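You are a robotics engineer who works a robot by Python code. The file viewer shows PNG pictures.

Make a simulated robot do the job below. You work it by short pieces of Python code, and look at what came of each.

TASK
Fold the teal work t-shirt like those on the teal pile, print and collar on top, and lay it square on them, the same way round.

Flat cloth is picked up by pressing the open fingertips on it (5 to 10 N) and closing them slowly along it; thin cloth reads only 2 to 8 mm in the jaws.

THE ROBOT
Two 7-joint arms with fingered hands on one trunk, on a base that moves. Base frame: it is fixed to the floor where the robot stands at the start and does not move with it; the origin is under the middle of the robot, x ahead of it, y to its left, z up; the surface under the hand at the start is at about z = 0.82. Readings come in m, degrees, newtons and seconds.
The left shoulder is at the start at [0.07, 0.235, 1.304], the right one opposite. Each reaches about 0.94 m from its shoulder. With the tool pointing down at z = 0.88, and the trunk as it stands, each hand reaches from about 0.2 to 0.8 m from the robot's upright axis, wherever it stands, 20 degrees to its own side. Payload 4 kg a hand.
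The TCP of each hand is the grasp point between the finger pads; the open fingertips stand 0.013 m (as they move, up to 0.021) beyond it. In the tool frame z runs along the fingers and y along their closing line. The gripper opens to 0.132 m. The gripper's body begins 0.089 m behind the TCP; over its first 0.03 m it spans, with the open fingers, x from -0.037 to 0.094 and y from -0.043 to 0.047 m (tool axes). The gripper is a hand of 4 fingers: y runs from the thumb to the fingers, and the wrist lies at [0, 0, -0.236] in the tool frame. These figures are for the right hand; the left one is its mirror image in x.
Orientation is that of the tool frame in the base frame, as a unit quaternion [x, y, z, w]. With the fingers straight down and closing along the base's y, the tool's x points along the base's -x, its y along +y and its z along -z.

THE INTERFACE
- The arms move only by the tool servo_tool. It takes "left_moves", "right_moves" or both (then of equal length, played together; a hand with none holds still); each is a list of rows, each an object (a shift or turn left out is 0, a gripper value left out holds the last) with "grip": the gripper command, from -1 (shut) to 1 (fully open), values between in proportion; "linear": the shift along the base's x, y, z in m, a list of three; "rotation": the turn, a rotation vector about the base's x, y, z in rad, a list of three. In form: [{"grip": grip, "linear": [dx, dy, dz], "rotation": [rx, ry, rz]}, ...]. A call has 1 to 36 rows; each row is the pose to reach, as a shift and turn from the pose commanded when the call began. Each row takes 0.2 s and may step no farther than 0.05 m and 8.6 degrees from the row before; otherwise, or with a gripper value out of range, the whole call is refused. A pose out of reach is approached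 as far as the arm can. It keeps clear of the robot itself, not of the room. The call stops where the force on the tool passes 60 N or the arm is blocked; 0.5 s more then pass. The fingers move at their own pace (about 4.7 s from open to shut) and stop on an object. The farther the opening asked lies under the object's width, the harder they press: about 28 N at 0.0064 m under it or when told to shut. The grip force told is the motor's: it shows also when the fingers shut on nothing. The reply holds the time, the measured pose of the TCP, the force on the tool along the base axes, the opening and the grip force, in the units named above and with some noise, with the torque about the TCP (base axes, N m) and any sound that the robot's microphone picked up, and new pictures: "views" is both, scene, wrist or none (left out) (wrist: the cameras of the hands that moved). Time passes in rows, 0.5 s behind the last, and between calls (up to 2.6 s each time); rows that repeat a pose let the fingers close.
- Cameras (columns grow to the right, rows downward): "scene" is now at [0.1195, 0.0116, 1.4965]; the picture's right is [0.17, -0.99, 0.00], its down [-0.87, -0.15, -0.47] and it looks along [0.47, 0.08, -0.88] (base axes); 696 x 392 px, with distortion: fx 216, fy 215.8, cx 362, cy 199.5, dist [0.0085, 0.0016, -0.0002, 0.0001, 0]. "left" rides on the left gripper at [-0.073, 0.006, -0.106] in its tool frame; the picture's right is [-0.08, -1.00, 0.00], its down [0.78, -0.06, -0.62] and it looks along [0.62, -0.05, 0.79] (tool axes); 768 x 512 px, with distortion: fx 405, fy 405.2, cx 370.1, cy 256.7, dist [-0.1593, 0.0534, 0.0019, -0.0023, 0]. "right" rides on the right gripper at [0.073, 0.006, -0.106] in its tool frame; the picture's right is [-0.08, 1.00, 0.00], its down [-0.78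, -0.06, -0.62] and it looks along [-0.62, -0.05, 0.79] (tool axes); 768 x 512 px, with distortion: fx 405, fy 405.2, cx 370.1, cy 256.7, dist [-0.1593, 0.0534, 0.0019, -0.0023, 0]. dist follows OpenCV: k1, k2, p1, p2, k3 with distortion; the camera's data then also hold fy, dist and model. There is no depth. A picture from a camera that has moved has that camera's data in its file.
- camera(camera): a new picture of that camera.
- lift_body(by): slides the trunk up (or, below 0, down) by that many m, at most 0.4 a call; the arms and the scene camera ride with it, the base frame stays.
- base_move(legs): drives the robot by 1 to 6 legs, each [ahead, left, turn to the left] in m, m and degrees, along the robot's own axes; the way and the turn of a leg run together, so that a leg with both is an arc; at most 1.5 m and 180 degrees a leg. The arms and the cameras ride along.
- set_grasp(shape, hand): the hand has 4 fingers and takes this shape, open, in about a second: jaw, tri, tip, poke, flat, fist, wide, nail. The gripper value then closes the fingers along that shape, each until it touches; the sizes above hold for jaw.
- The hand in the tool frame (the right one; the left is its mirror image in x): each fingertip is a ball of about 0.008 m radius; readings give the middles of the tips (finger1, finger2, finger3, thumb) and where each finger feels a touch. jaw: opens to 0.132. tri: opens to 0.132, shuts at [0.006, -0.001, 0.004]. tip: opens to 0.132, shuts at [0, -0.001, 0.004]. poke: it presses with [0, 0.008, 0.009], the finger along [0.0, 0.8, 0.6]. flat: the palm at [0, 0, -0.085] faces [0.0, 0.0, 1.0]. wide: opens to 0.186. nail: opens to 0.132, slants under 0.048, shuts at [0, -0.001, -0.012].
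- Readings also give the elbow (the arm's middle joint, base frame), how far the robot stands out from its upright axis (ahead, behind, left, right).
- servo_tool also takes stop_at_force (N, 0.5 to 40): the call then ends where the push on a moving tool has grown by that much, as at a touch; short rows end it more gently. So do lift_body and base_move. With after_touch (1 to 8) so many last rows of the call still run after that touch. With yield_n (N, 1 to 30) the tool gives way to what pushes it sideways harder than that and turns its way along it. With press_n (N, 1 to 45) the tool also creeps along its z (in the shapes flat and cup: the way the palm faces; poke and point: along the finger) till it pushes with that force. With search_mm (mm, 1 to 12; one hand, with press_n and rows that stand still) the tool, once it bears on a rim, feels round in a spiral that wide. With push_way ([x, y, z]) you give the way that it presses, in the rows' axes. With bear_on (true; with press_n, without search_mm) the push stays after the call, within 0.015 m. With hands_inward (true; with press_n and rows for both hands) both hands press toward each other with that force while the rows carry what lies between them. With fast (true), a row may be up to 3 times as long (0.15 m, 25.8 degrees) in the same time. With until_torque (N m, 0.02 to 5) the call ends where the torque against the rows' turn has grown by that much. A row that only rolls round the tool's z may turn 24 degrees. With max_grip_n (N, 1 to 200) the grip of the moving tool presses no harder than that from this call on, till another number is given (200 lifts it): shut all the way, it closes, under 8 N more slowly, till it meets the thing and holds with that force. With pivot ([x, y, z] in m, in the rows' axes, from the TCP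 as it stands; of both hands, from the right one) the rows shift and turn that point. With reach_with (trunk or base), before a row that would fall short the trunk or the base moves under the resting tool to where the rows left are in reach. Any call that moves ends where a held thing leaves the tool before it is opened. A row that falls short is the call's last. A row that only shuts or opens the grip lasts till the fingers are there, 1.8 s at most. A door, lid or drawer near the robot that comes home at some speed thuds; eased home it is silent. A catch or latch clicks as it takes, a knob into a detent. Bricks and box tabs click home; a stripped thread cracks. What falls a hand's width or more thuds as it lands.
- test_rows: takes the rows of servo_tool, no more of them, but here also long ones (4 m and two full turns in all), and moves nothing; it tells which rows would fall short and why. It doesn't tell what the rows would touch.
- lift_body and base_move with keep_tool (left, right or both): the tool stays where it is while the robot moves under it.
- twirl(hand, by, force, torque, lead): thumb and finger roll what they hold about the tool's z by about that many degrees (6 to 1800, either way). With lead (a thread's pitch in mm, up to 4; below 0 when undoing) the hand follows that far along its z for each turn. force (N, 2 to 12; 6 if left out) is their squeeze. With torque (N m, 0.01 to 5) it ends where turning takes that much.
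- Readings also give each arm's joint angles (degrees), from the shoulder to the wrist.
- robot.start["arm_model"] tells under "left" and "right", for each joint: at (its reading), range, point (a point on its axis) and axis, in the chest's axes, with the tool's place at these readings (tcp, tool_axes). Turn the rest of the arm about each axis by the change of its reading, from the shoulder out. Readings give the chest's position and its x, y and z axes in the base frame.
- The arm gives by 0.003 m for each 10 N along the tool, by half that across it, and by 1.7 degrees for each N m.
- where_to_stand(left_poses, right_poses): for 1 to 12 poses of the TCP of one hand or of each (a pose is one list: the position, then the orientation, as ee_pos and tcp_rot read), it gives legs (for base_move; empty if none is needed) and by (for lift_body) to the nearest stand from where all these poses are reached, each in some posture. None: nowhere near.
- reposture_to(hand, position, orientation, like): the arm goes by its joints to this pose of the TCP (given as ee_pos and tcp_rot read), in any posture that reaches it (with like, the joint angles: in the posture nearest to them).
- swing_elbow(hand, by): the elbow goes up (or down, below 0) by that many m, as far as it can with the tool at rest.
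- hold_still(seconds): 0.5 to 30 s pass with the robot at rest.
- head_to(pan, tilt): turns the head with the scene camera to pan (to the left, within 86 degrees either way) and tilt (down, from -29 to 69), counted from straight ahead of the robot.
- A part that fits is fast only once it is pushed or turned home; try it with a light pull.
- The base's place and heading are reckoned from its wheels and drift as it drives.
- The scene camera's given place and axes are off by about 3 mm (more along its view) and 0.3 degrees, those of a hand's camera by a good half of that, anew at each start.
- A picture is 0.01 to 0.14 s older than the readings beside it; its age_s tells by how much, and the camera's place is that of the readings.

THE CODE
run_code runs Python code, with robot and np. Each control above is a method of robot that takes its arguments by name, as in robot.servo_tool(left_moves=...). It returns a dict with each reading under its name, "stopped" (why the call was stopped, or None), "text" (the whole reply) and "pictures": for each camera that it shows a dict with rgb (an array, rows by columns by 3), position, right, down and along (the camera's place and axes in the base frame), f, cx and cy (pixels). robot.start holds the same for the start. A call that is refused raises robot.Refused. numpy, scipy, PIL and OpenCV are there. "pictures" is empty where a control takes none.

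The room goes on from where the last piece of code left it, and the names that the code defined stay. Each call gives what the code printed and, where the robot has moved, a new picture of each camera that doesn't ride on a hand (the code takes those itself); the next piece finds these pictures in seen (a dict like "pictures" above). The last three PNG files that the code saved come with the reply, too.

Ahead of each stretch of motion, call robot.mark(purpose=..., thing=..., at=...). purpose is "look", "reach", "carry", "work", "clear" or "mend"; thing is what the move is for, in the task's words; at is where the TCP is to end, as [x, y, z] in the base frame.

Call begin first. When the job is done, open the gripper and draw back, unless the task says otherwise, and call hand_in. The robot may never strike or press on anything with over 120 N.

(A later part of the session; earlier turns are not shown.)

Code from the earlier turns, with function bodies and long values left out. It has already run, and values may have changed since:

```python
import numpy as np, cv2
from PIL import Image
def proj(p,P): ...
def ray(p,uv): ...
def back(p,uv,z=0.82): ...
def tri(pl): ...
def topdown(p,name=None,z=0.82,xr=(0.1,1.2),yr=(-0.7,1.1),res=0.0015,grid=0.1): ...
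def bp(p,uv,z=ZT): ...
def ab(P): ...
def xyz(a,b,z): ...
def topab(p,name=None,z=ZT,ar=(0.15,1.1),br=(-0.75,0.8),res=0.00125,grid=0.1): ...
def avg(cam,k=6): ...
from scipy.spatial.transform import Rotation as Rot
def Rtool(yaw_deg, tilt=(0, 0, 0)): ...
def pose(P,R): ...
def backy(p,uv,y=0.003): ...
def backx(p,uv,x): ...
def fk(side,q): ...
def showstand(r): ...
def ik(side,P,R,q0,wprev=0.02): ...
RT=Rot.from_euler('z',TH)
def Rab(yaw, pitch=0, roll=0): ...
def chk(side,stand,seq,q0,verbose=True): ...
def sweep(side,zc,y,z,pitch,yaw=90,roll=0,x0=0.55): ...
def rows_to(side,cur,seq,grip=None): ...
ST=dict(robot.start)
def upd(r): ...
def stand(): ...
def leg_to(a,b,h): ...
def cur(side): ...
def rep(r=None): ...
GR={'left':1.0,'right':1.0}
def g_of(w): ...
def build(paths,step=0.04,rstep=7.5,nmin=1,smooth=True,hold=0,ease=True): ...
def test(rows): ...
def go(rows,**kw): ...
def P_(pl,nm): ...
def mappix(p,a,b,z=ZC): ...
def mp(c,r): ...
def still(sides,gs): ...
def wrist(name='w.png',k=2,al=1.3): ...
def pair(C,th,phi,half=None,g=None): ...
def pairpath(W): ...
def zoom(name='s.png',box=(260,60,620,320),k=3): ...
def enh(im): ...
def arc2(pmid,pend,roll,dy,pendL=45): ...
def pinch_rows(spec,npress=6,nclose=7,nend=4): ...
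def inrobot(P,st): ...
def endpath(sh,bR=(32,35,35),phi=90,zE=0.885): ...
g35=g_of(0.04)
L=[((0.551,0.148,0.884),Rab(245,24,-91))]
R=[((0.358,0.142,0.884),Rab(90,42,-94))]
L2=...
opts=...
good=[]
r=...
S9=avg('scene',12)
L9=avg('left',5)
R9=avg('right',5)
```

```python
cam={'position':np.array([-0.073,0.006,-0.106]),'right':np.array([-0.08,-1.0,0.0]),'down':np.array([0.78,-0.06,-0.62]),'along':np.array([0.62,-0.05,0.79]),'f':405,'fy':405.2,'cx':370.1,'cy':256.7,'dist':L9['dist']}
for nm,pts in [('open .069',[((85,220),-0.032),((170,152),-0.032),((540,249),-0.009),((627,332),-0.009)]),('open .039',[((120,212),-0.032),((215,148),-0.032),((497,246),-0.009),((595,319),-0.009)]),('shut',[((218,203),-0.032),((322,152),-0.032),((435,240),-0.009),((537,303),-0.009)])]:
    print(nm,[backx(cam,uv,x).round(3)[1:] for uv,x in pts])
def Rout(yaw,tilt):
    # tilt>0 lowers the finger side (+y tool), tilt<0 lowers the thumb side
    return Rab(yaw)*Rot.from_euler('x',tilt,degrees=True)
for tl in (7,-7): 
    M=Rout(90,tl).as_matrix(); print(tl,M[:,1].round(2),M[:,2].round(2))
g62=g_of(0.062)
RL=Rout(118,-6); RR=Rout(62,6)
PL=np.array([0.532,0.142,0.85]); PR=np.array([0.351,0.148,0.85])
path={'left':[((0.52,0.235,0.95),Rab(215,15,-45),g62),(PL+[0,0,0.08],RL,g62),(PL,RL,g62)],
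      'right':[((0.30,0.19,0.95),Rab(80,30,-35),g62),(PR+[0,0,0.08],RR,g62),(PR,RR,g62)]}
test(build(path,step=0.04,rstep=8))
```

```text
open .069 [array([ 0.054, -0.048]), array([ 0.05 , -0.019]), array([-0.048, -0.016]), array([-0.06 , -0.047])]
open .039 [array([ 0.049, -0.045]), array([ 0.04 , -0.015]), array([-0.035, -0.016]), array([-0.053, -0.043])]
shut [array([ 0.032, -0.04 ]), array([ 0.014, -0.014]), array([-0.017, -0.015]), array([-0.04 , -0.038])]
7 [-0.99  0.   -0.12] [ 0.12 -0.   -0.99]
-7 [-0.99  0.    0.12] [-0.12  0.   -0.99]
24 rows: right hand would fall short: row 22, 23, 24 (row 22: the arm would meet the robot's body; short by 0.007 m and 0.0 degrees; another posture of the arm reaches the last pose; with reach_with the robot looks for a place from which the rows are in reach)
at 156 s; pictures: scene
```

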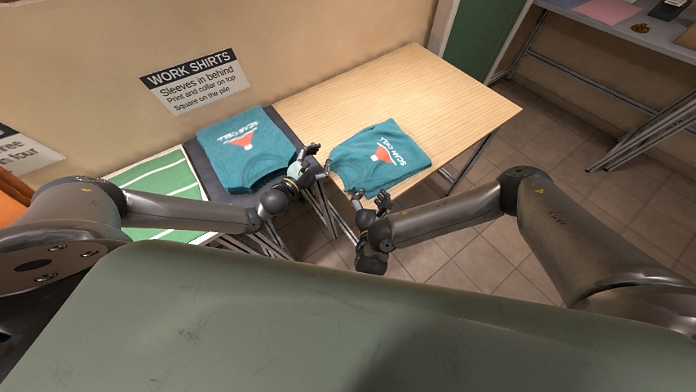

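```python
test(build({'right':path['right']},step=0.04,rstep=8))
test(build({'left':path['left']},step=0.04,rstep=8))
for yr,tr in [(62,9),(70,6),(80,6),(62,3)]:
    p={'left':path['left'],'right':[path['right'][0],(PR+[0,0,0.08],Rout(yr,tr),g62),(PR,Rout(yr,tr),g62)]}
    print(yr,tr,end=' '); test(build(p,step=0.04,rstep=8))
qL=np.array(ST['left_joint angles']); qR=np.array(ST['right_joint angles'])
st=(-0.052,0.501,-45.4,1.305)
chk('left',st,[(x[0],x[1]) for x in path['left']],qL); chk('right',st,[(x[0],x[1]) for x in path['right']],qR)
```

```text
14 rows: right hand would fall short: row 12, 13, 14 (row 12: the arm would meet the robot's body; short by 0.011 m and 2.0 degrees; another posture of the arm reaches the last pose; with reach_with the robot looks for a place from which the rows are in reach)
24 rows: every row is in reach
62 9 24 rows: right hand would fall short: row 24 (row 24: the arm would meet the robot's body; short by 0.018 m and 0.0 degrees; another posture of the arm reaches the last pose; with reach_with the robot looks for a place from which the rows are in reach)
70 6 24 rows: right hand would fall short: row 18, 19, 20, 21, 22, 23, 24 (row 18: the arm would meet the robot's body; short by 0.005 m and 3.0 degrees; another posture of the arm reaches the last pose; with reach_with the robot looks for a place from which the rows are in reach)
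80 6 24 rows: right hand would fall short: row 17, 18, 19, 20, 21, 22, 23, 24 (row 17: the arm would meet the robot's body; short by 0.004 m and 2.0 degrees; another posture of the arm reaches the last pose; with reach_with the robot looks for a place from which the rows are in reach)
62 3 24 rows: right hand would fall short: row 21, 22, 23, 24 (row 21: joint 6 at its end (1 is at the shoulder); short by 0.004 m and 4.0 degrees; another posture of the arm reaches the last pose; with reach_with the robot looks for a place from which the rows are in reach)
l [0.52 0.24 0.95] rel [ 0.59  0.22 -0.36] err 0.000 0.0 [ 70.  67. -95. 118. -23. -30. 114.] margin 26 elb [ 0.22  0.54 -0.06]
l [0.53 0.14 0.93] rel [ 0.66  0.16 -0.38] err 0.000 0.0 [  96.   14. -124.   55.  -63.   29.   29.] margin 21 elb [0.41 0.29 0.02]
l [0.53 0.14 0.85] rel [ 0.66  0.16 -0.45] err 0.000 0.0 [  85.   11. -119.   43.  -63.   24.   22.] margin 21 elb [ 0.41  0.27 -0.04]
r [0.3  0.19 0.95] rel [ 0.46  0.03 -0.36] err 0.000 0.0 [  31.   16.  -66.  121.  -32. -102. -127.] margin 13 elb [ 0.25 -0.3  -0.29]
r [0.35 0.15 0.93] rel [ 0.53  0.04 -0.38] err 0.000 0.0 [  23.  -16.  -24.   92.  -13. -114. -158.] margin 1 elb [ 0.22 -0.13 -0.29]
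r [0.35 0.15 0.85] rel [ 0.53  0.04 -0.45] err 0.000 0.0 [  20.  -14.  -22.   84.  -26. -104. -148.] margin 9 elb [ 0.21 -0.14 -0.3 ]
at 156 s; pictures: scene
```

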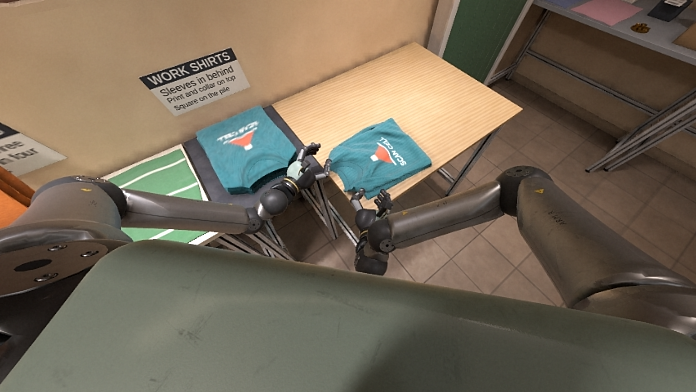

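```python
Lw=[((0.52,0.24,0.94),Rab(230,20,-62),g62),((0.53,0.21,0.96),Rab(190,8,-30),g62),(PL+[0,0,0.08],RL,g62),(PL,RL,g62)]
for w in [[((0.32,0.14,0.96),Rab(90,32,-52),g62),((0.34,0.10,0.98),Rab(85,12,-25),g62)],
          [((0.31,0.16,0.97),Rab(90,25,-58),g62),((0.33,0.13,0.98),Rab(85,5,-30),g62)],
          [((0.31,0.17,0.97),Rab(90,35,-45),g62),((0.34,0.14,0.98),Rab(80,20,-10),g62)],
          [((0.31,0.17,0.99),Rab(90,40,-35),g62),((0.34,0.14,0.99),Rab(80,25,0),g62)],
          [((0.30,0.15,0.96),Rab(100,20,-60),g62),((0.31,0.12,0.97),Rab(90,0,-25),g62)]]:
    print(end='> '); test(build({'left':Lw,'right':w+[(PR+[0,0,0.08],RR,g62),(PR,RR,g62)]},step=0.04,rstep=8))
```

```text
> 24 rows: right hand would fall short: row 17, 18, 19, 22, 23, 24 (row 17: joint 6, 7 at its end (1 is at the shoulder); short by 0.009 m and 4.0 degrees; another posture of the arm reaches the last pose; with reach_with the robot looks for a place from which the rows are in reach)
> 24 rows: right hand would fall short: row 8, 9, 10, 11, 12, 13, 14, 15, 16, 17, 18, 19, 20, 21, 22, 23, 24 (row 8: joint 6 at its end (1 is at the shoulder); short by 0.004 m and 4.0 degrees; another posture of the arm reaches the last pose; with reach_with the robot looks for a place from which the rows are in reach)
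> 24 rows: right hand would fall short: row 12, 13, 14, 15, 16, 17, 18, 19, 20, 21, 22, 23, 24 (row 12: the arm would meet the robot's body; short by 0.003 m and 6.0 degrees; another posture of the arm reaches the last pose; with reach_with the robot looks for a place from which the rows are in reach)
> 24 rows: right hand would fall short: row 9, 10, 11, 12, 13, 14, 15, 16, 17, 18, 19, 20, 21, 22, 23, 24 (row 9: the arm would meet the robot's body; short by 0.005 m and 5.0 degrees; another posture of the arm reaches the last pose; with reach_with the robot looks for a place from which the rows are in reach)
> 24 rows: right hand would fall short: row 4, 5, 6, 7, 8, 9, 10, 11, 12, 13, 14, 15, 16, 17, 18, 19, 20, 21, 22, 23, 24 (row 4: joint 6 at its end (1 is at the shoulder); short by 0.006 m and 4.0 degrees; another posture of the arm reaches the last pose; with reach_with the robot looks for a place from which the rows are in reach)
at 156 s; pictures: scene
```

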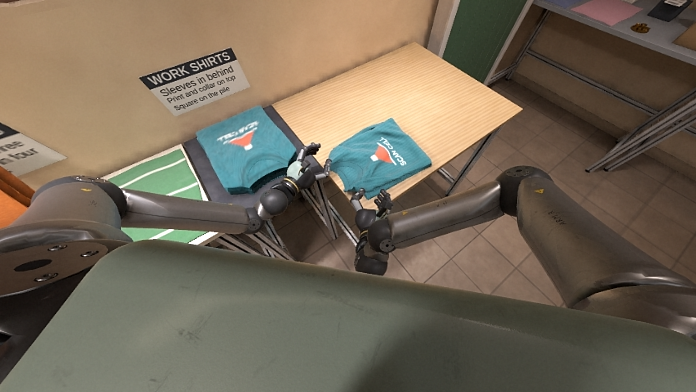

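```python
Ph=PR+[0,0,0.10]
qT=chk('right',st,[(Ph,RR)],np.array([105,-3,-128,90,-55,15,-70.]))
chk('right',st,[(PR-[0,0,0.012],RR)],qT)
Rb=Rot.from_euler('z',st[2],degrees=True)
for f_ in np.linspace(0,1,9):
    p,Rm,pts,_=fk('right',qR+(qT-qR)*f_)
    print(round(f_,2),(Rb.apply(p+[0.004,0,0])+[st[0],st[1],st[3]]).round(3),Rb.apply(Rm[:,2]).round(2))
```

```text
r [0.35 0.15 0.95] rel [ 0.53  0.04 -0.36] err 0.000 0.0 [ 102.    2. -116.   87.  -63.    8.  -22.] margin 21 elb [ 0.41 -0.22  0.06]
r [0.35 0.15 0.84] rel [ 0.53  0.04 -0.47] err 0.000 0.0 [  86.    1. -115.   76.  -62.   -3.  -31.] margin 22 elb [ 0.41 -0.21 -0.04]
0.0 [0.289 0.207 0.918] [ 0.75 -0.59 -0.31]
0.12 [0.319 0.198 0.895] [ 0.74 -0.52 -0.43]
0.25 [0.341 0.187 0.878] [ 0.7  -0.46 -0.55]
0.38 [0.356 0.175 0.868] [ 0.63 -0.4  -0.66]
0.5 [0.365 0.163 0.866] [ 0.55 -0.34 -0.77]
0.62 [0.367 0.153 0.873] [ 0.44 -0.28 -0.85]
0.75 [0.365 0.146 0.89 ] [ 0.32 -0.22 -0.92]
0.88 [0.359 0.144 0.915] [ 0.21 -0.14 -0.97]
1.0 [0.351 0.148 0.95 ] [ 0.09 -0.05 -0.99]
at 156 s; pictures: none, as the robot has not moved
```

```python
robot.mark(purpose='reach',thing='folded teal work t-shirt, both corners at the collar end',at=[float(v) for v in xyz(*PR)])
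rows=build({'left':Lw[:3],'right':[((0.295,0.195,0.94),Rab(90,46,-60),g62),((0.305,0.18,0.965),Rab(90,42,-56),g62),((0.315,0.165,0.985),Rab(90,38,-54),g62)]},step=0.04,rstep=8)
if test(rows):
    r=go(rows)
    qR=np.array(ST['right_joint angles'])
    zs=[(Rb.apply(fk('right',qR+(qT-qR)*f_)[0]+[0.004,0,0])+[st[0],st[1],st[3]]).round(3) for f_ in np.linspace(0,1,7)]; print(zs)
    if min(z[2] for z in zs)>0.895:
        r=upd(robot.reposture_to(hand='right',position=[float(v) for v in xyz(*Ph)],orientation=[float(v) for v in (RT*RR).as_quat()],like=[float(v) for v in qT])); rep(r)
        L10,R10=wrist(k=5)
        a1=topab(L10,z=0.835,ar=(0.25,0.63),br=(0.0,0.28),res=0.0005,grid=0.025); a2=topab(R10,z=0.83,ar=(0.25,0.63),br=(0.0,0.28),res=0.0005,grid=0.025)
        Image.fromarray(enh(np.hstack([a1,a2]))).save('td.png')
```

```text
22 rows: every row is in reach
stopped: None t 161.9
stand [ -0.052   0.501 -45.426] chest z 1.3058
left [0.532 0.142 0.929] z [-0.09 -0.05 -0.99] y [-0.88 -0.47  0.1 ] F [0.1 0.  0.1] w 0.0608 f 0.0 q [  98.   15. -125.   58.  -62.   28.   30.]
right [0.315 0.165 0.985] z [ 0.61 -0.64 -0.47] y [-0.79 -0.5  -0.36] F [-0.9  0.1 -0.2] w 0.0608 f 0.0 q [  51.   18.  -86.  120.  -39. -106. -121.]
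["left joints allow a turn about the tool's z of: [220.0, -160.0]", "right joints allow a turn about the tool's z of: [340.0, -60.0]"]
[array([0.314, 0.169, 0.989]), array([0.367, 0.202, 0.967]), array([0.396, 0.224, 0.943]), array([0.403, 0.228, 0.921]), array([0.394, 0.211, 0.91 ]), array([0.375, 0.181, 0.918]), array([0.351, 0.148, 0.95 ])]
stopped: None t 165.2
stand [ -0.052   0.501 -45.426] chest z 1.3047
left [0.532 0.142 0.929] z [-0.09 -0.05 -0.99] y [-0.88 -0.47  0.1 ] F [-0.1 -0.2  0. ] w 0.0608 f 0.1 q [  98.   15. -125.   58.  -62.   28.   30.]
right [0.351 0.148 0.95 ] z [ 0.09 -0.05 -0.99] y [-0.88  0.47 -0.11] F [-0.1 -0.   0. ] w 0.061 f 0.1 q [ 102.    2. -114.   88.  -64.    7.  -21.]
at 165 s; pictures: scene, w.png, td.png
```

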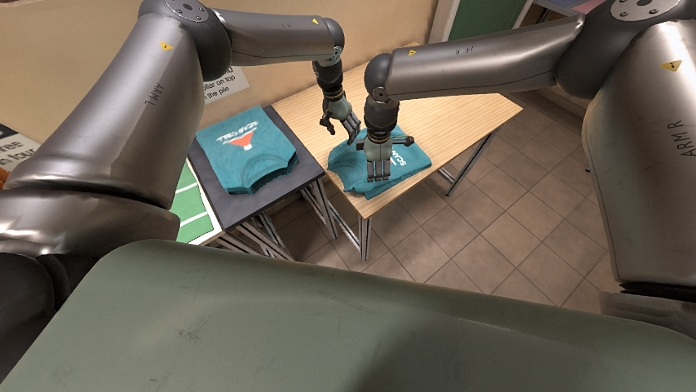

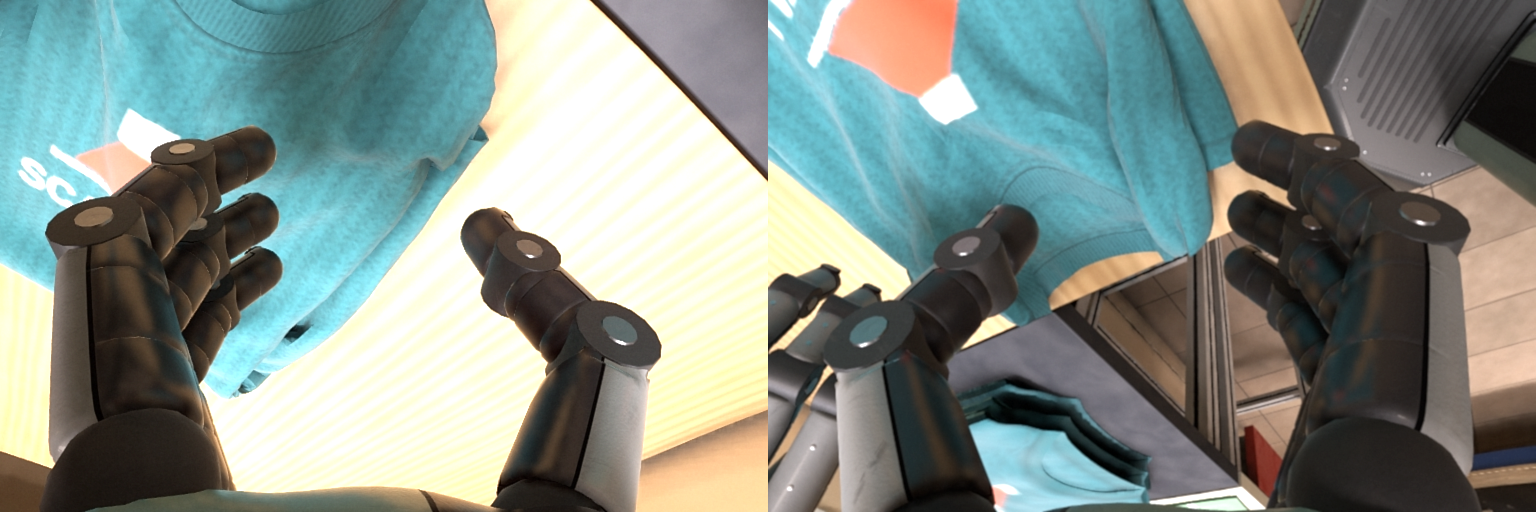

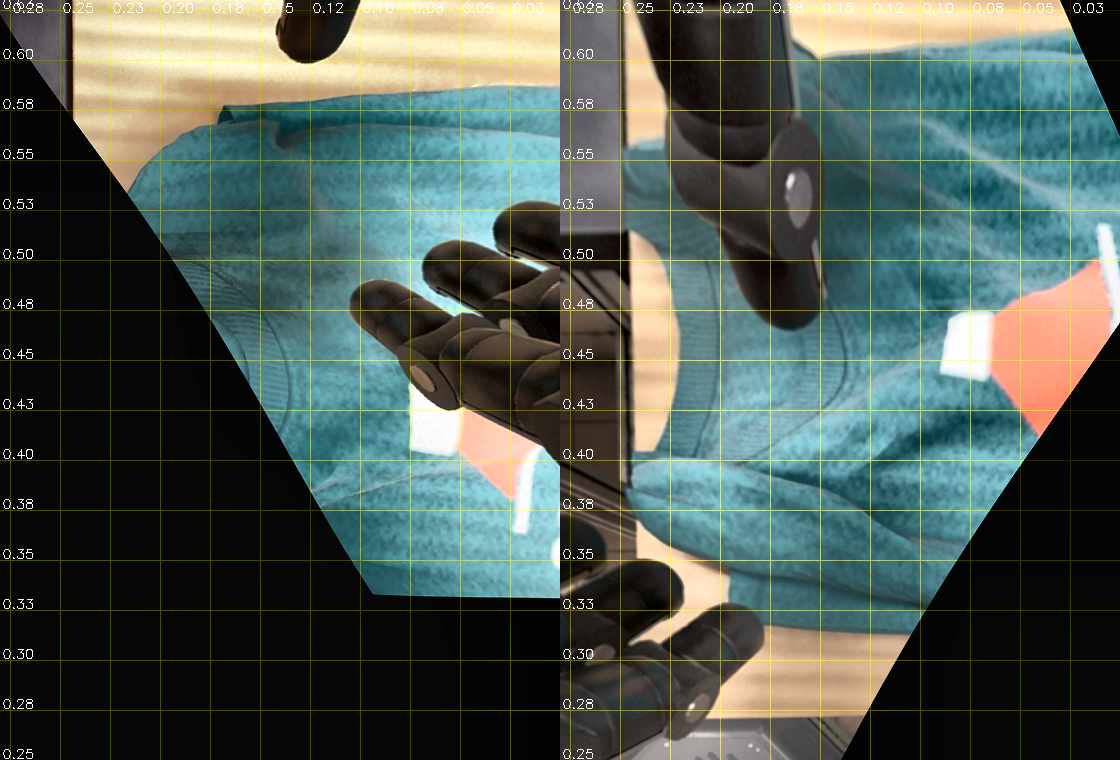

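```python
PL=np.array([0.537,0.138,0.858]); PR=np.array([0.358,0.155,0.858])
rows=build({'left':[(PL+[0,0,0.03],RL),(PL,RL)],'right':[(PR+[0,0,0.035],RR),(PR,RR)]},step=0.025)
if test(rows):
    r=go(rows)
    r=go(still(('left','right'),[None]*11),press_n=8)
    print([l for l in r['text'].split('\n') if 'touch' in l or 'fingertips' in l or 'mean' in l]); wrist()
```

```text
5 rows: every row is in reach
stopped: None t 166.6
stand [ -0.052   0.501 -45.426] chest z 1.3048
left [0.537 0.138 0.858] z [-0.09 -0.05 -0.99] y [-0.88 -0.47  0.1 ] F [0.1 0.  0.4] w 0.0608 f 0.1 q [  90.   11. -127.   48.  -57.   28.   28.]
right [0.358 0.155 0.858] z [ 0.09 -0.05 -0.99] y [-0.88  0.47 -0.1 ] F [-0.3  0.6  0.5] w 0.061 f 0.1 q [  92.   -2. -119.   79.  -59.    2.  -25.]
["left joints allow a turn about the tool's z of: [210.0, -180.0]", "right joints allow a turn about the tool's z of: [210.0, -160.0]"]
stopped: None t 169.5
stand [ -0.052   0.501 -45.426] chest z 1.305
left [0.535 0.137 0.84 ] z [-0.09 -0.05 -0.99] y [-0.88 -0.47  0.11] F [0.1 0.4 6.8] w 0.0613 f 0.0 q [  87.   10. -128.   45.  -56.   29.   28.]
right [0.359 0.155 0.843] z [ 0.09 -0.04 -1.  ] y [-0.88  0.47 -0.1 ] F [-0.7  0.4  9. ] w 0.061 f 0.1 q [  90.   -3. -120.   77.  -58.    2.  -26.]
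["left joints allow a turn about the tool's z of: [210.0, -190.0]", "right joints allow a turn about the tool's z of: [210.0, -160.0]"]
['left_mean force: [0.15, 0.17, 2.99]', 'left_fingertips: [[-0.0229, 0.0387, 0.0054], [-0.0002, 0.0393, 0.0045], [0.0229, 0.0388, 0.0048], [-0.0002, -0.0403, 0.0025]]', 'right_mean force: [-0.44, -0.02, 3.91]', 'right_fingertips: [[0.0233, 0.0389, 0.0048], [-0.0002, 0.0375, 0.0058], [-0.0225, 0.0382, 0.0046], [-0.0006, -0.0399, 0.0045]]']
at 169 s; pictures: scene, w.png
```

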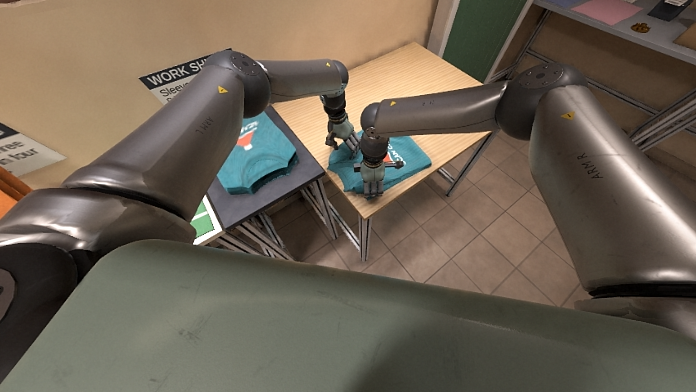

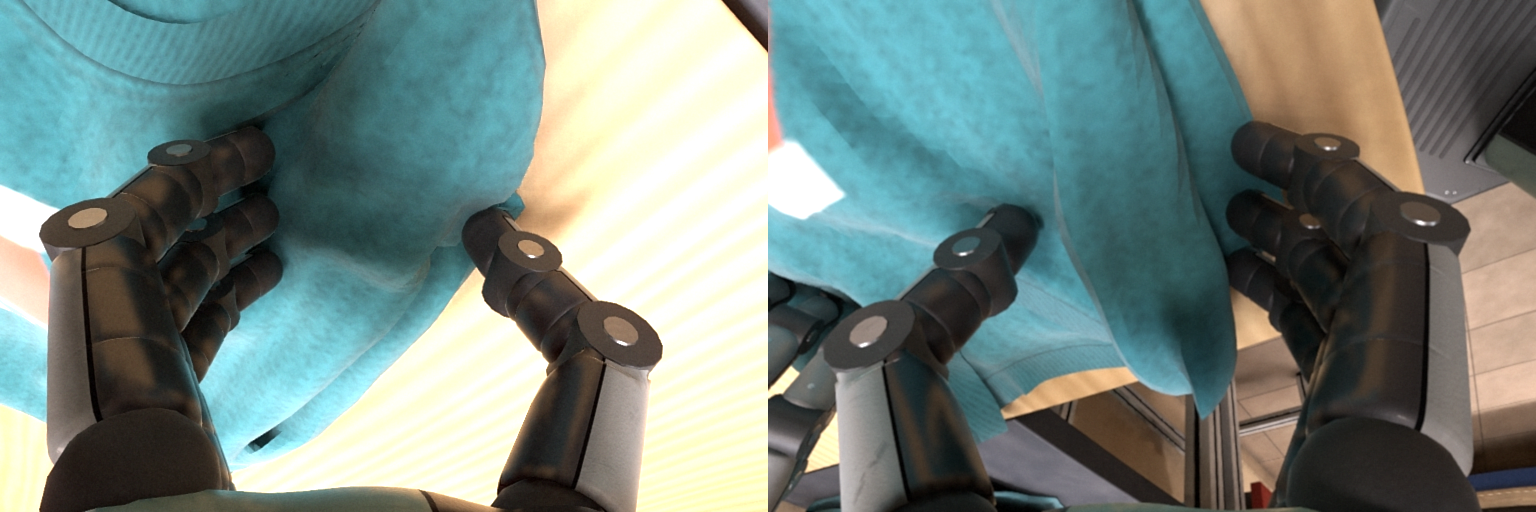

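```python
for s in ('left','right'):
    P,R=cur(s); F=R.inv().apply(ab(ST[s+'_contact_force'])); T=R.inv().apply(ab(ST[s+'_ft_torque']))
    print(s,'F tool',F.round(1),'T tool',T.round(2),'centre of pressure y',round(T[0]/F[2],3))
```

```text
left F tool [-0.3  0.5 -6.8] T tool [-0.04  0.02 -0.01] centre of pressure y 0.006
right F tool [-0.1 -0.1 -9. ] T tool [-0.29 -0.12 -0.01] centre of pressure y 0.032
at 169 s; pictures: none, as the robot has not moved
```

```python
_,Rr=cur('right'); rv=RT.apply(Rr.apply([np.radians(-3.5),0,0]))
rows=pinch_rows({'left':(0.061,(-0.0176,-0.0094)),'right':(0.061,(0.0176,-0.0094))},npress=6,nclose=14,nend=4)
rows['right_moves']=[dict(x,rotation=[float(v) for v in rv*min(1,(i+1)/3)]) for i,x in enumerate(rows['right_moves'])]
r=go(rows,press_n=8,max_grip_n=20)
print([l for l in r['text'].split('\n') if 'touch' in l or 'fingertips' in l or 'mean' in l]); wrist(); S=zoom(box=(290,100,470,240),k=6)
```

```text
stopped: None t 174.7
stand [ -0.052   0.501 -45.426] chest z 1.3049
left [0.518 0.127 0.84 ] z [-0.09 -0.05 -0.99] y [-0.88 -0.47  0.11] F [1.1 0.5 8.9] w 0.0126 f 19.5 q [  87.    9. -126.   46.  -56.   27.   29.]
right [0.377 0.145 0.839] z [ 0.03 -0.02 -1.  ] y [-0.88  0.46 -0.04] F [-2.   1.7  8.6] w 0.0132 f 19.9 q [  89.   -7. -121.   65.  -60.   10.  -32.]
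["left joints allow a turn about the tool's z of: [220.0, -180.0]", "right joints allow a turn about the tool's z of: [220.0, -160.0]"]
['left_mean force: [0.78, 0.88, 8.78]', 'left_fingertips: [[-0.0228, 0.0104, 0.0041], [-0.0006, 0.0146, 0.0051], [0.0235, 0.0114, 0.0044], [0.0, -0.0079, 0.0001]]', 'right_mean force: [-2.68, 0.23, 8.54]', 'right_fingertips: [[0.0226, 0.0121, 0.0035], [0.001, 0.0149, 0.0054], [-0.0234, 0.0132, 0.0039], [0.0004, -0.0079, -0.0009]]']
at 175 s; pictures: scene, w.png, s.png
```

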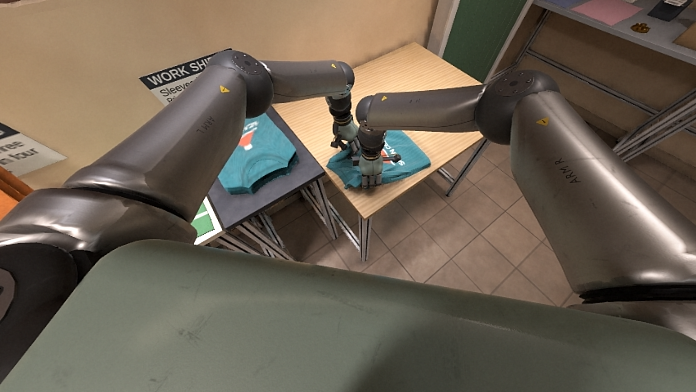

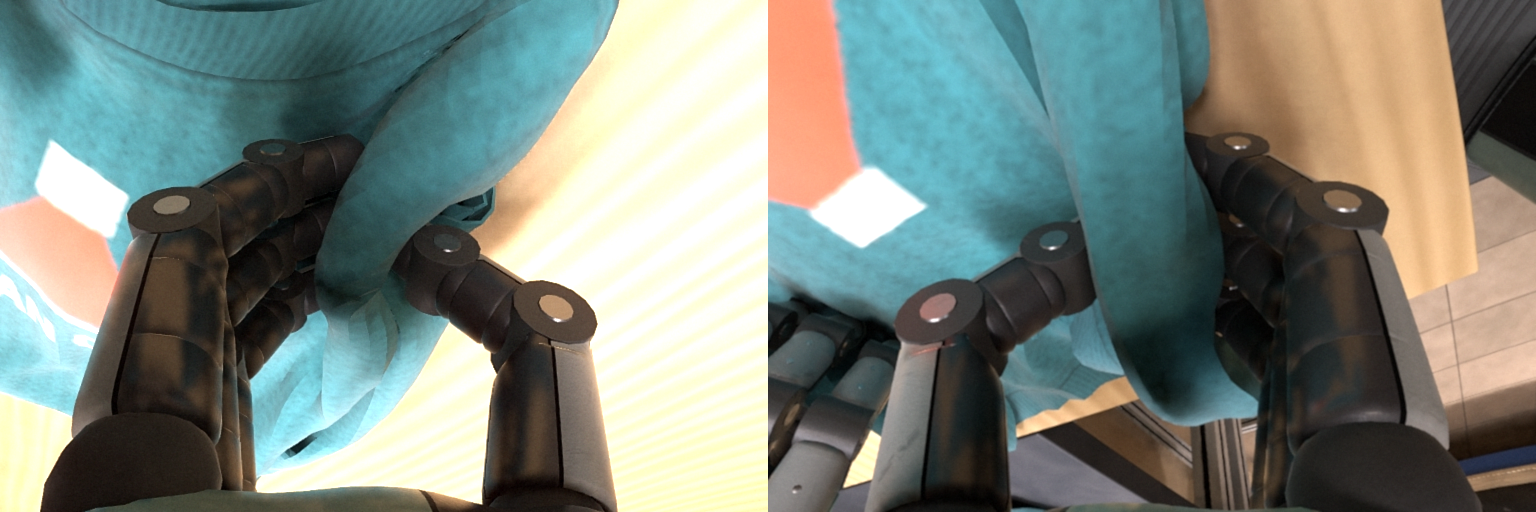

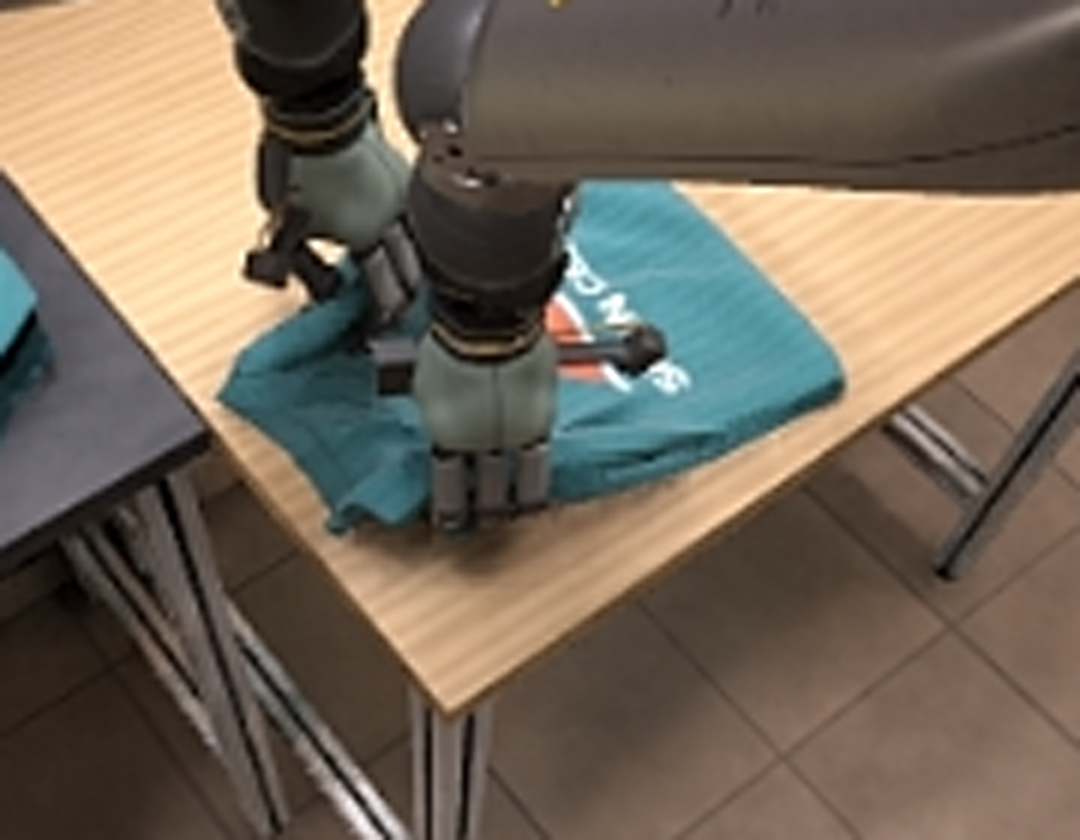

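```python
robot.mark(purpose='carry',thing='folded teal work t-shirt, to the teal pile',at=[float(v) for v in xyz(0.68,0.52,0.895)])
Pl,Rl=cur('left'); Pr,Rr=cur('right')
rows=build({'left':[(Pl+[0.003,-0.003,0.04],Rl),(Pl+[0.005,-0.015,0.095],Rl)],'right':[(Pr+[-0.003,-0.003,0.04],Rr),(Pr+[-0.008,-0.015,0.096],Rr)]},step=0.018)
if test(rows):
    r=go(rows); print([l for l in r['text'].split('\n') if 'touch' in l or 'fingertips' in l or 'mean' in l]); wrist(); S=zoom(box=(290,100,470,240),k=6)
```

```text
7 rows: every row is in reach
stopped: None t 177.2
stand [ -0.052   0.501 -45.426] chest z 1.3048
left [0.522 0.112 0.931] z [-0.09 -0.05 -0.99] y [-0.88 -0.47  0.1 ] F [-0.5 -0.3 -0.4] w 0.0095 f 19.9 q [  96.    9. -124.   49.  -64.   30.   28.]
right [0.369 0.13  0.931] z [ 0.03 -0.02 -1.  ] y [-0.88  0.46 -0.04] F [ 0.  -0.2 -0.2] w 0.0104 f 20.1 q [  99.   -1. -115.   76.  -66.   12.  -30.]
["left joints allow a turn about the tool's z of: [220.0, -160.0]", "right joints allow a turn about the tool's z of: [210.0, -160.0]"]
['left_fingertips: [[-0.0236, 0.0093, 0.0037], [0.0001, 0.0157, 0.0065], [0.0229, 0.009, 0.0044], [-0.0003, -0.0071, 0.0002]]', 'right_fingertips: [[0.0226, 0.0102, 0.0038], [0.001, 0.0149, 0.0054], [-0.0231, 0.0114, 0.0038], [-0.0002, -0.0079, 0.0005]]']
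at 177 s; pictures: scene, w.png, s.png
```

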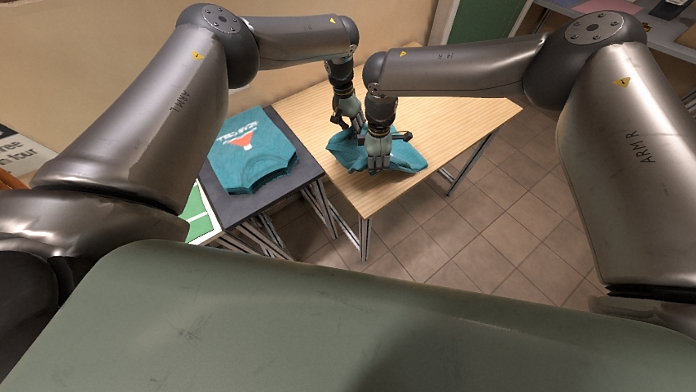

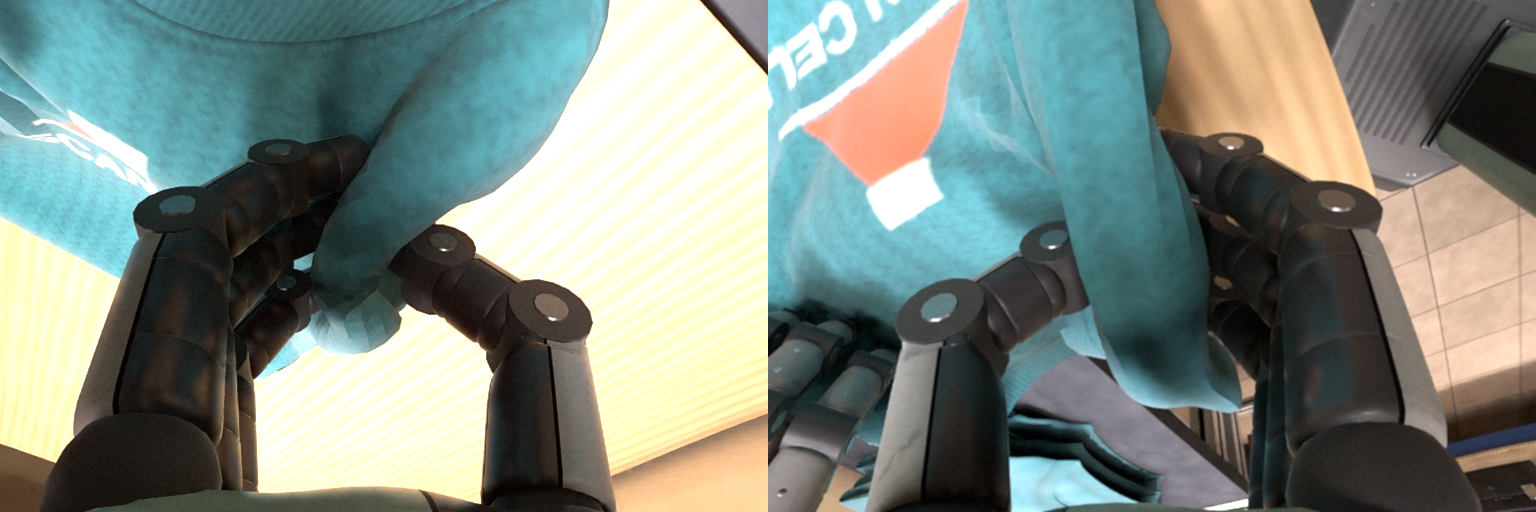

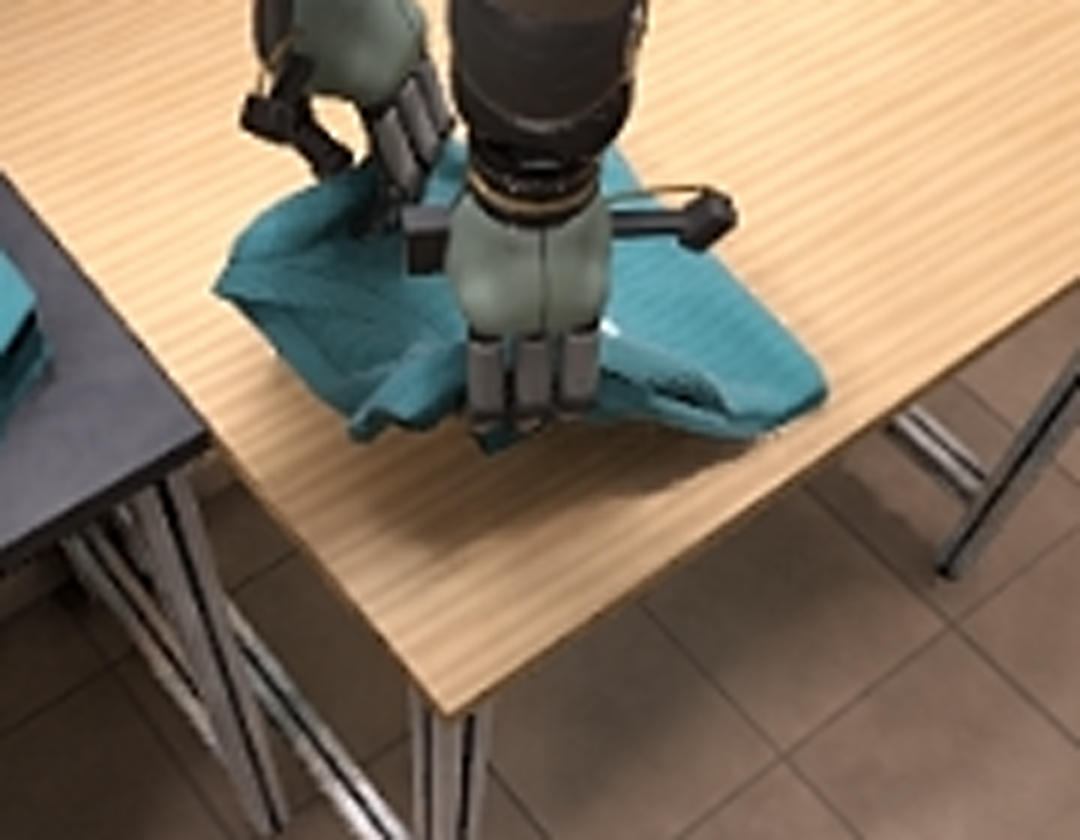

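```python
Pl0,Rl0=cur('left'); Pr0,Rr0=cur('right'); Cc=(Pl0+Pr0)/2; dl=Pl0-Pr0; ang0=np.degrees(np.arctan2(dl[1],dl[0])); H2=np.linalg.norm(dl[:2])/2; print(Cc,ang0,H2)
def pk(C,ang,pitch=0,half=None,g=None):
    """ang: direction right hand -> left hand in table axes (90 = square to the pile); pitch>0: fingers lean toward the fold"""
    half=H2 if half is None else half
    d=np.array([np.cos(np.radians(ang)),np.sin(np.radians(ang)),0])
    Q=Rot.from_rotvec(-np.radians(pitch)*d)*Rot.from_euler('z',ang-ang0,degrees=True)
    return (np.array(C)+half*d,Q*Rl0,g),(np.array(C)-half*d,Q*Rr0,g)
def pkpath(W):
    ps=[pk(*w) for w in W]; return {'left':[p[0] for p in ps],'right':[p[1] for p in ps]}
W=[((0.435,0.095,1.0),ang0+2),((0.42,0.08,1.07),ang0+12),((0.40,0.10,1.125),ang0+32),((0.385,0.13,1.14),ang0+52)]
rows=build(pkpath(W),step=0.03,rstep=6)
if test(rows):
    r=go(rows); print([l for l in r['text'].split('\n') if 'touch' in l or 'fingertips' in l or 'mean' in l]); wrist(); S=zoom(box=(270,20,480,220),k=5)
```

```text
[0.44555023 0.12097879 0.931     ] -6.396508963132136 0.0771122720453755
13 rows: every row is in reach
stopped: None t 180.5
stand [ -0.052   0.501 -45.426] chest z 1.3063
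left [0.439 0.186 1.14 ] z [-0.02 -0.11 -0.99] y [-0.17 -0.98  0.11] F [-0.3 -0.5 -0.2] w 0.009 f 20.1 q [ 124.   27. -115.   96.  -72.   28.  103.]
right [0.331 0.075 1.14 ] z [ 0.03  0.02 -1.  ] y [-0.91 -0.41 -0.04] F [ 0.3  0.5 -0.4] w 0.0098 f 20.3 q [ 125.    7. -119.   83.  -68.   37.  -84.]
["left joints allow a turn about the tool's z of: [290.0, -70.0]", "right joints allow a turn about the tool's z of: [260.0, -110.0]"]
['left_fingertips: [[-0.0225, 0.008, 0.0031], [0.0001, 0.0157, 0.0065], [0.023, 0.0076, 0.0041], [-0.0003, -0.0071, 0.0002]]', 'right_fingertips: [[0.0226, 0.0102, 0.0038], [0.0001, 0.0144, 0.0046], [-0.0232, 0.0097, 0.0045], [-0.0002, -0.0079, 0.0005]]']
at 182 s; pictures: scene, w.png, s.png
```

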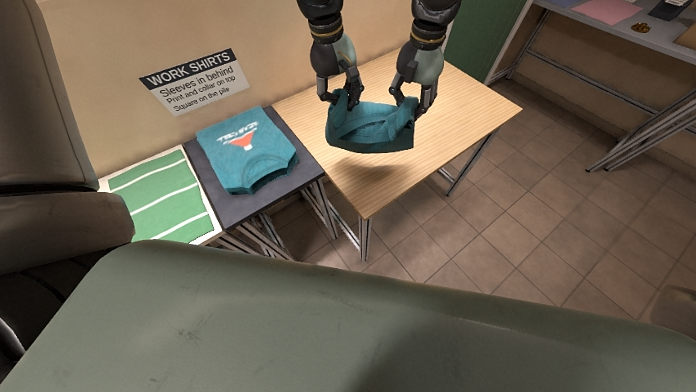

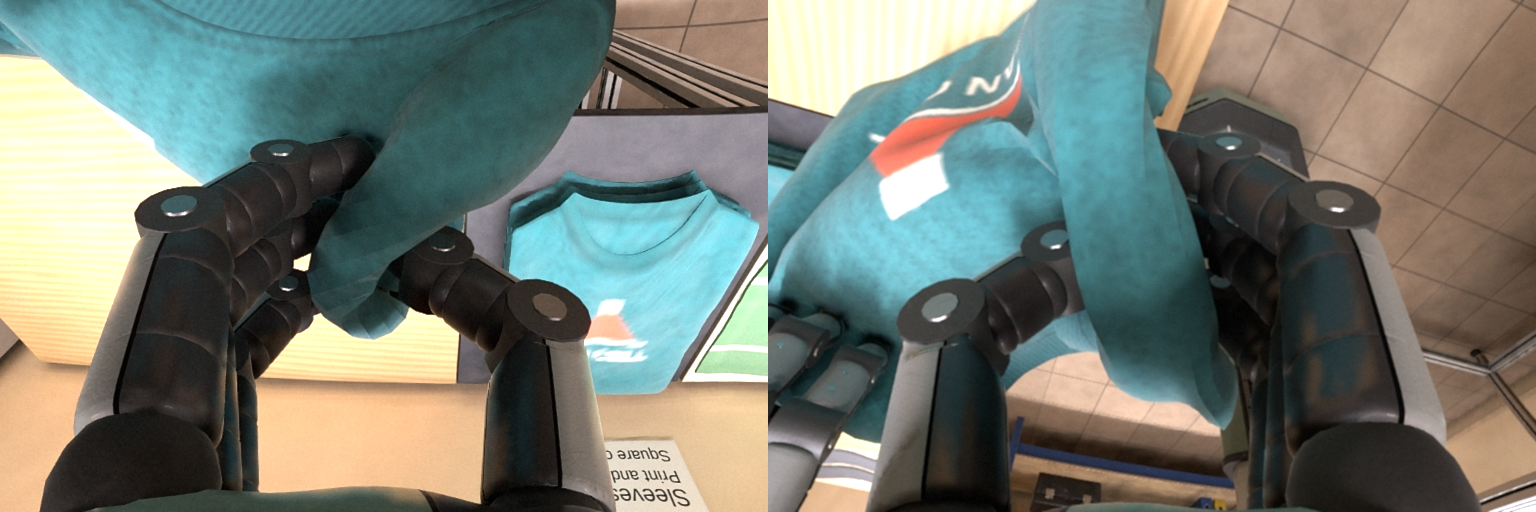

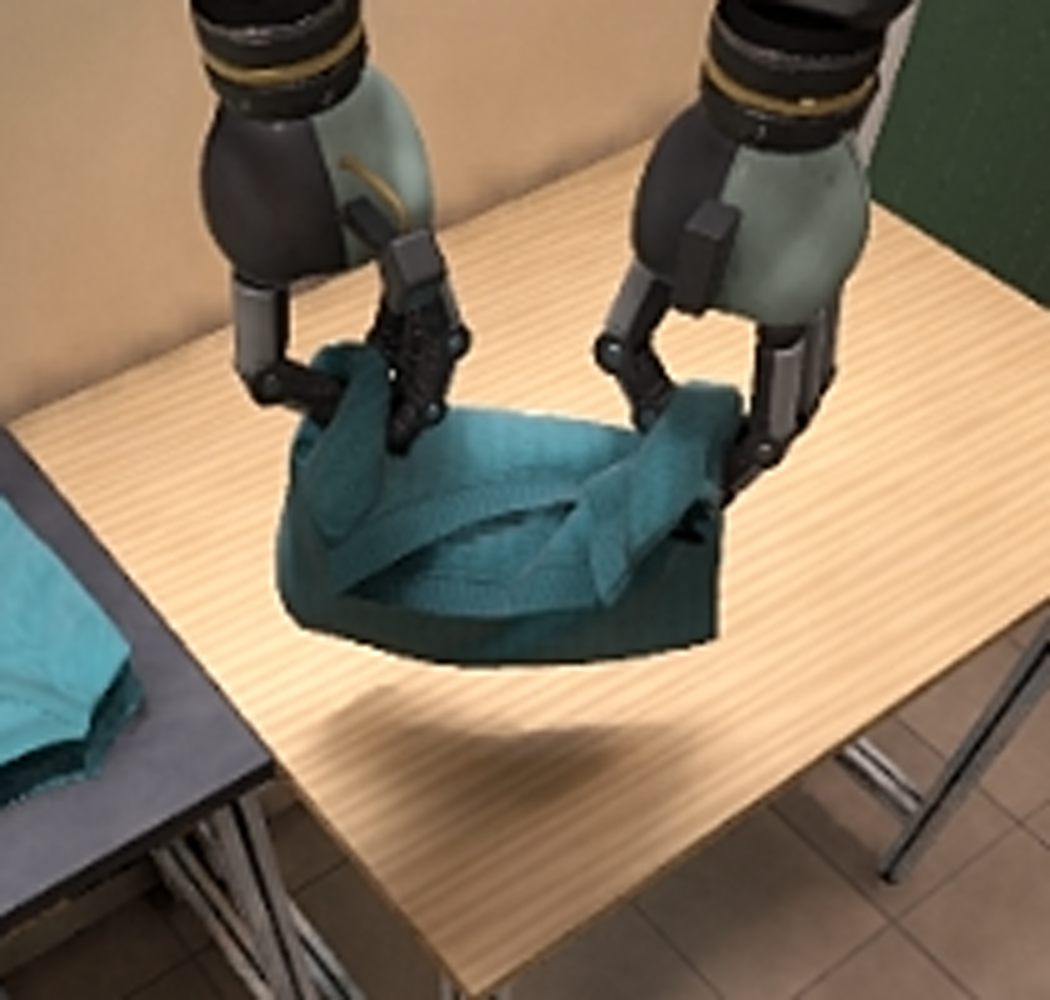

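```python
S=avg('scene',6); L11=avg('left',4)
fwd=np.array([np.sin(np.radians(45.6)),-np.cos(np.radians(45.6))])
for uv in [(370,153),(330,145),(413.5,147)]:
    print(uv,[(z,round(float((ab(back(S,uv,z))[:2]-np.array([0.385,0.13]))@fwd),3)) for z in (0.88,0.90,0.92)])
a1=topab(L11,z=0.868,ar=(0.52,1.02),br=(0.25,0.65),res=0.0007,grid=0.05); a2=topab(S,z=0.868,ar=(0.52,1.02),br=(0.25,0.65),res=0.0007,grid=0.05)
Image.fromarray(np.hstack([a1,a2])).save('td.png')
```

```text
(370, 153) [(0.88, 0.073), (0.9, 0.056), (0.92, 0.039)]
(330, 145) [(0.88, 0.089), (0.9, 0.072), (0.92, 0.054)]
(413.5, 147) [(0.88, 0.126), (0.9, 0.107), (0.92, 0.089)]
at 182 s; pictures: td.png
```

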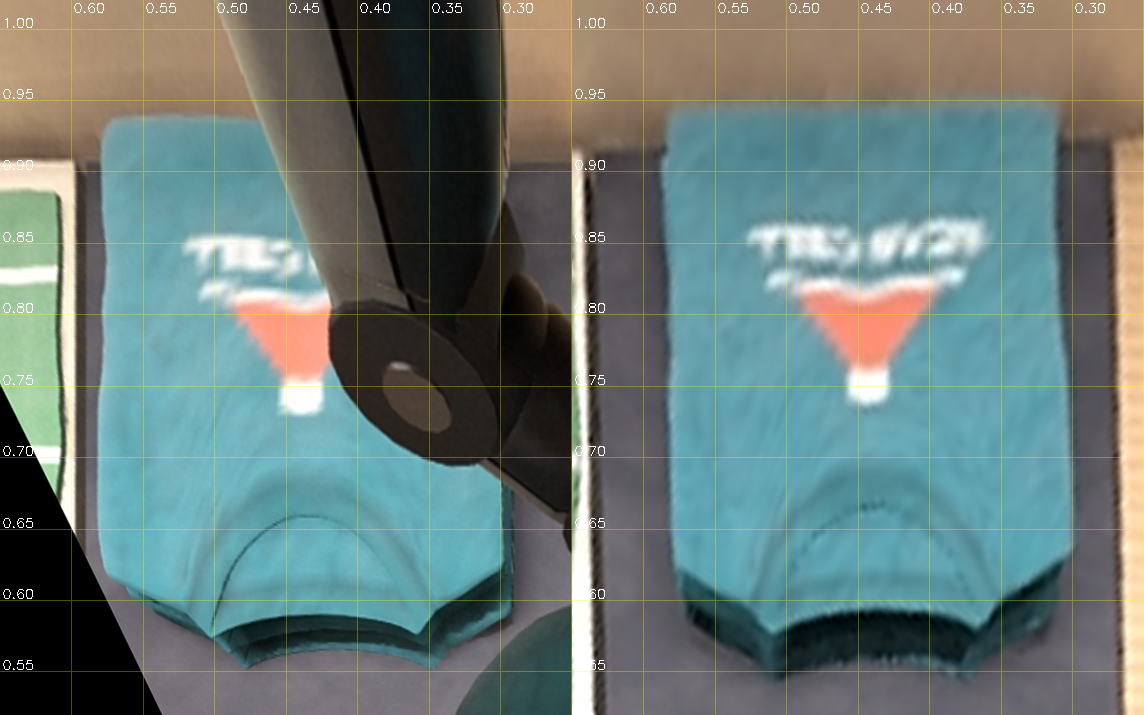

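```python
leg=leg_to(0.135,0.535,-9); print(leg)
r=upd(robot.base_move(legs=[leg])); rep(r); print([l for l in r['text'].split('\n') if 'touch' in l or 'cut' in l or 'sound' in l])
L11,R11=wrist(k=3); S=zoom(box=(270,20,480,220),k=5)
a1=topab(L11,z=0.868,ar=(0.5,1.05),br=(0.2,0.7),res=0.001,grid=0.05); a2=topab(S,z=0.868,ar=(0.5,1.05),br=(0.2,0.7),res=0.001,grid=0.05); a3=topab(R11,z=0.868,ar=(0.5,1.05),br=(0.2,0.7),res=0.001,grid=0.05)
Image.fromarray(np.hstack([a1,a2,a3])).save('td.png')
```

```text
[0.15332474469508223, 0.11794615638656421, 36.42572446018609]
stopped: None t 184.9
stand [ 0.135  0.535 -8.726] chest z 1.3062
left [0.715 0.575 1.14 ] z [ 0.05 -0.09 -0.99] y [ 0.44 -0.89  0.1 ] F [-0.  -0.3 -0.2] w 0.009 f 20.1 q [ 124.   27. -115.   95.  -72.   28.  103.]
right [0.694 0.422 1.139] z [ 0.02  0.03 -1.  ] y [-0.49 -0.87 -0.04] F [-0.   0.7 -0.9] w 0.0095 f 20.0 q [ 125.    7. -119.   83.  -68.   37.  -84.]
[]
at 186 s; pictures: scene, w.png, s.png, td.png
```

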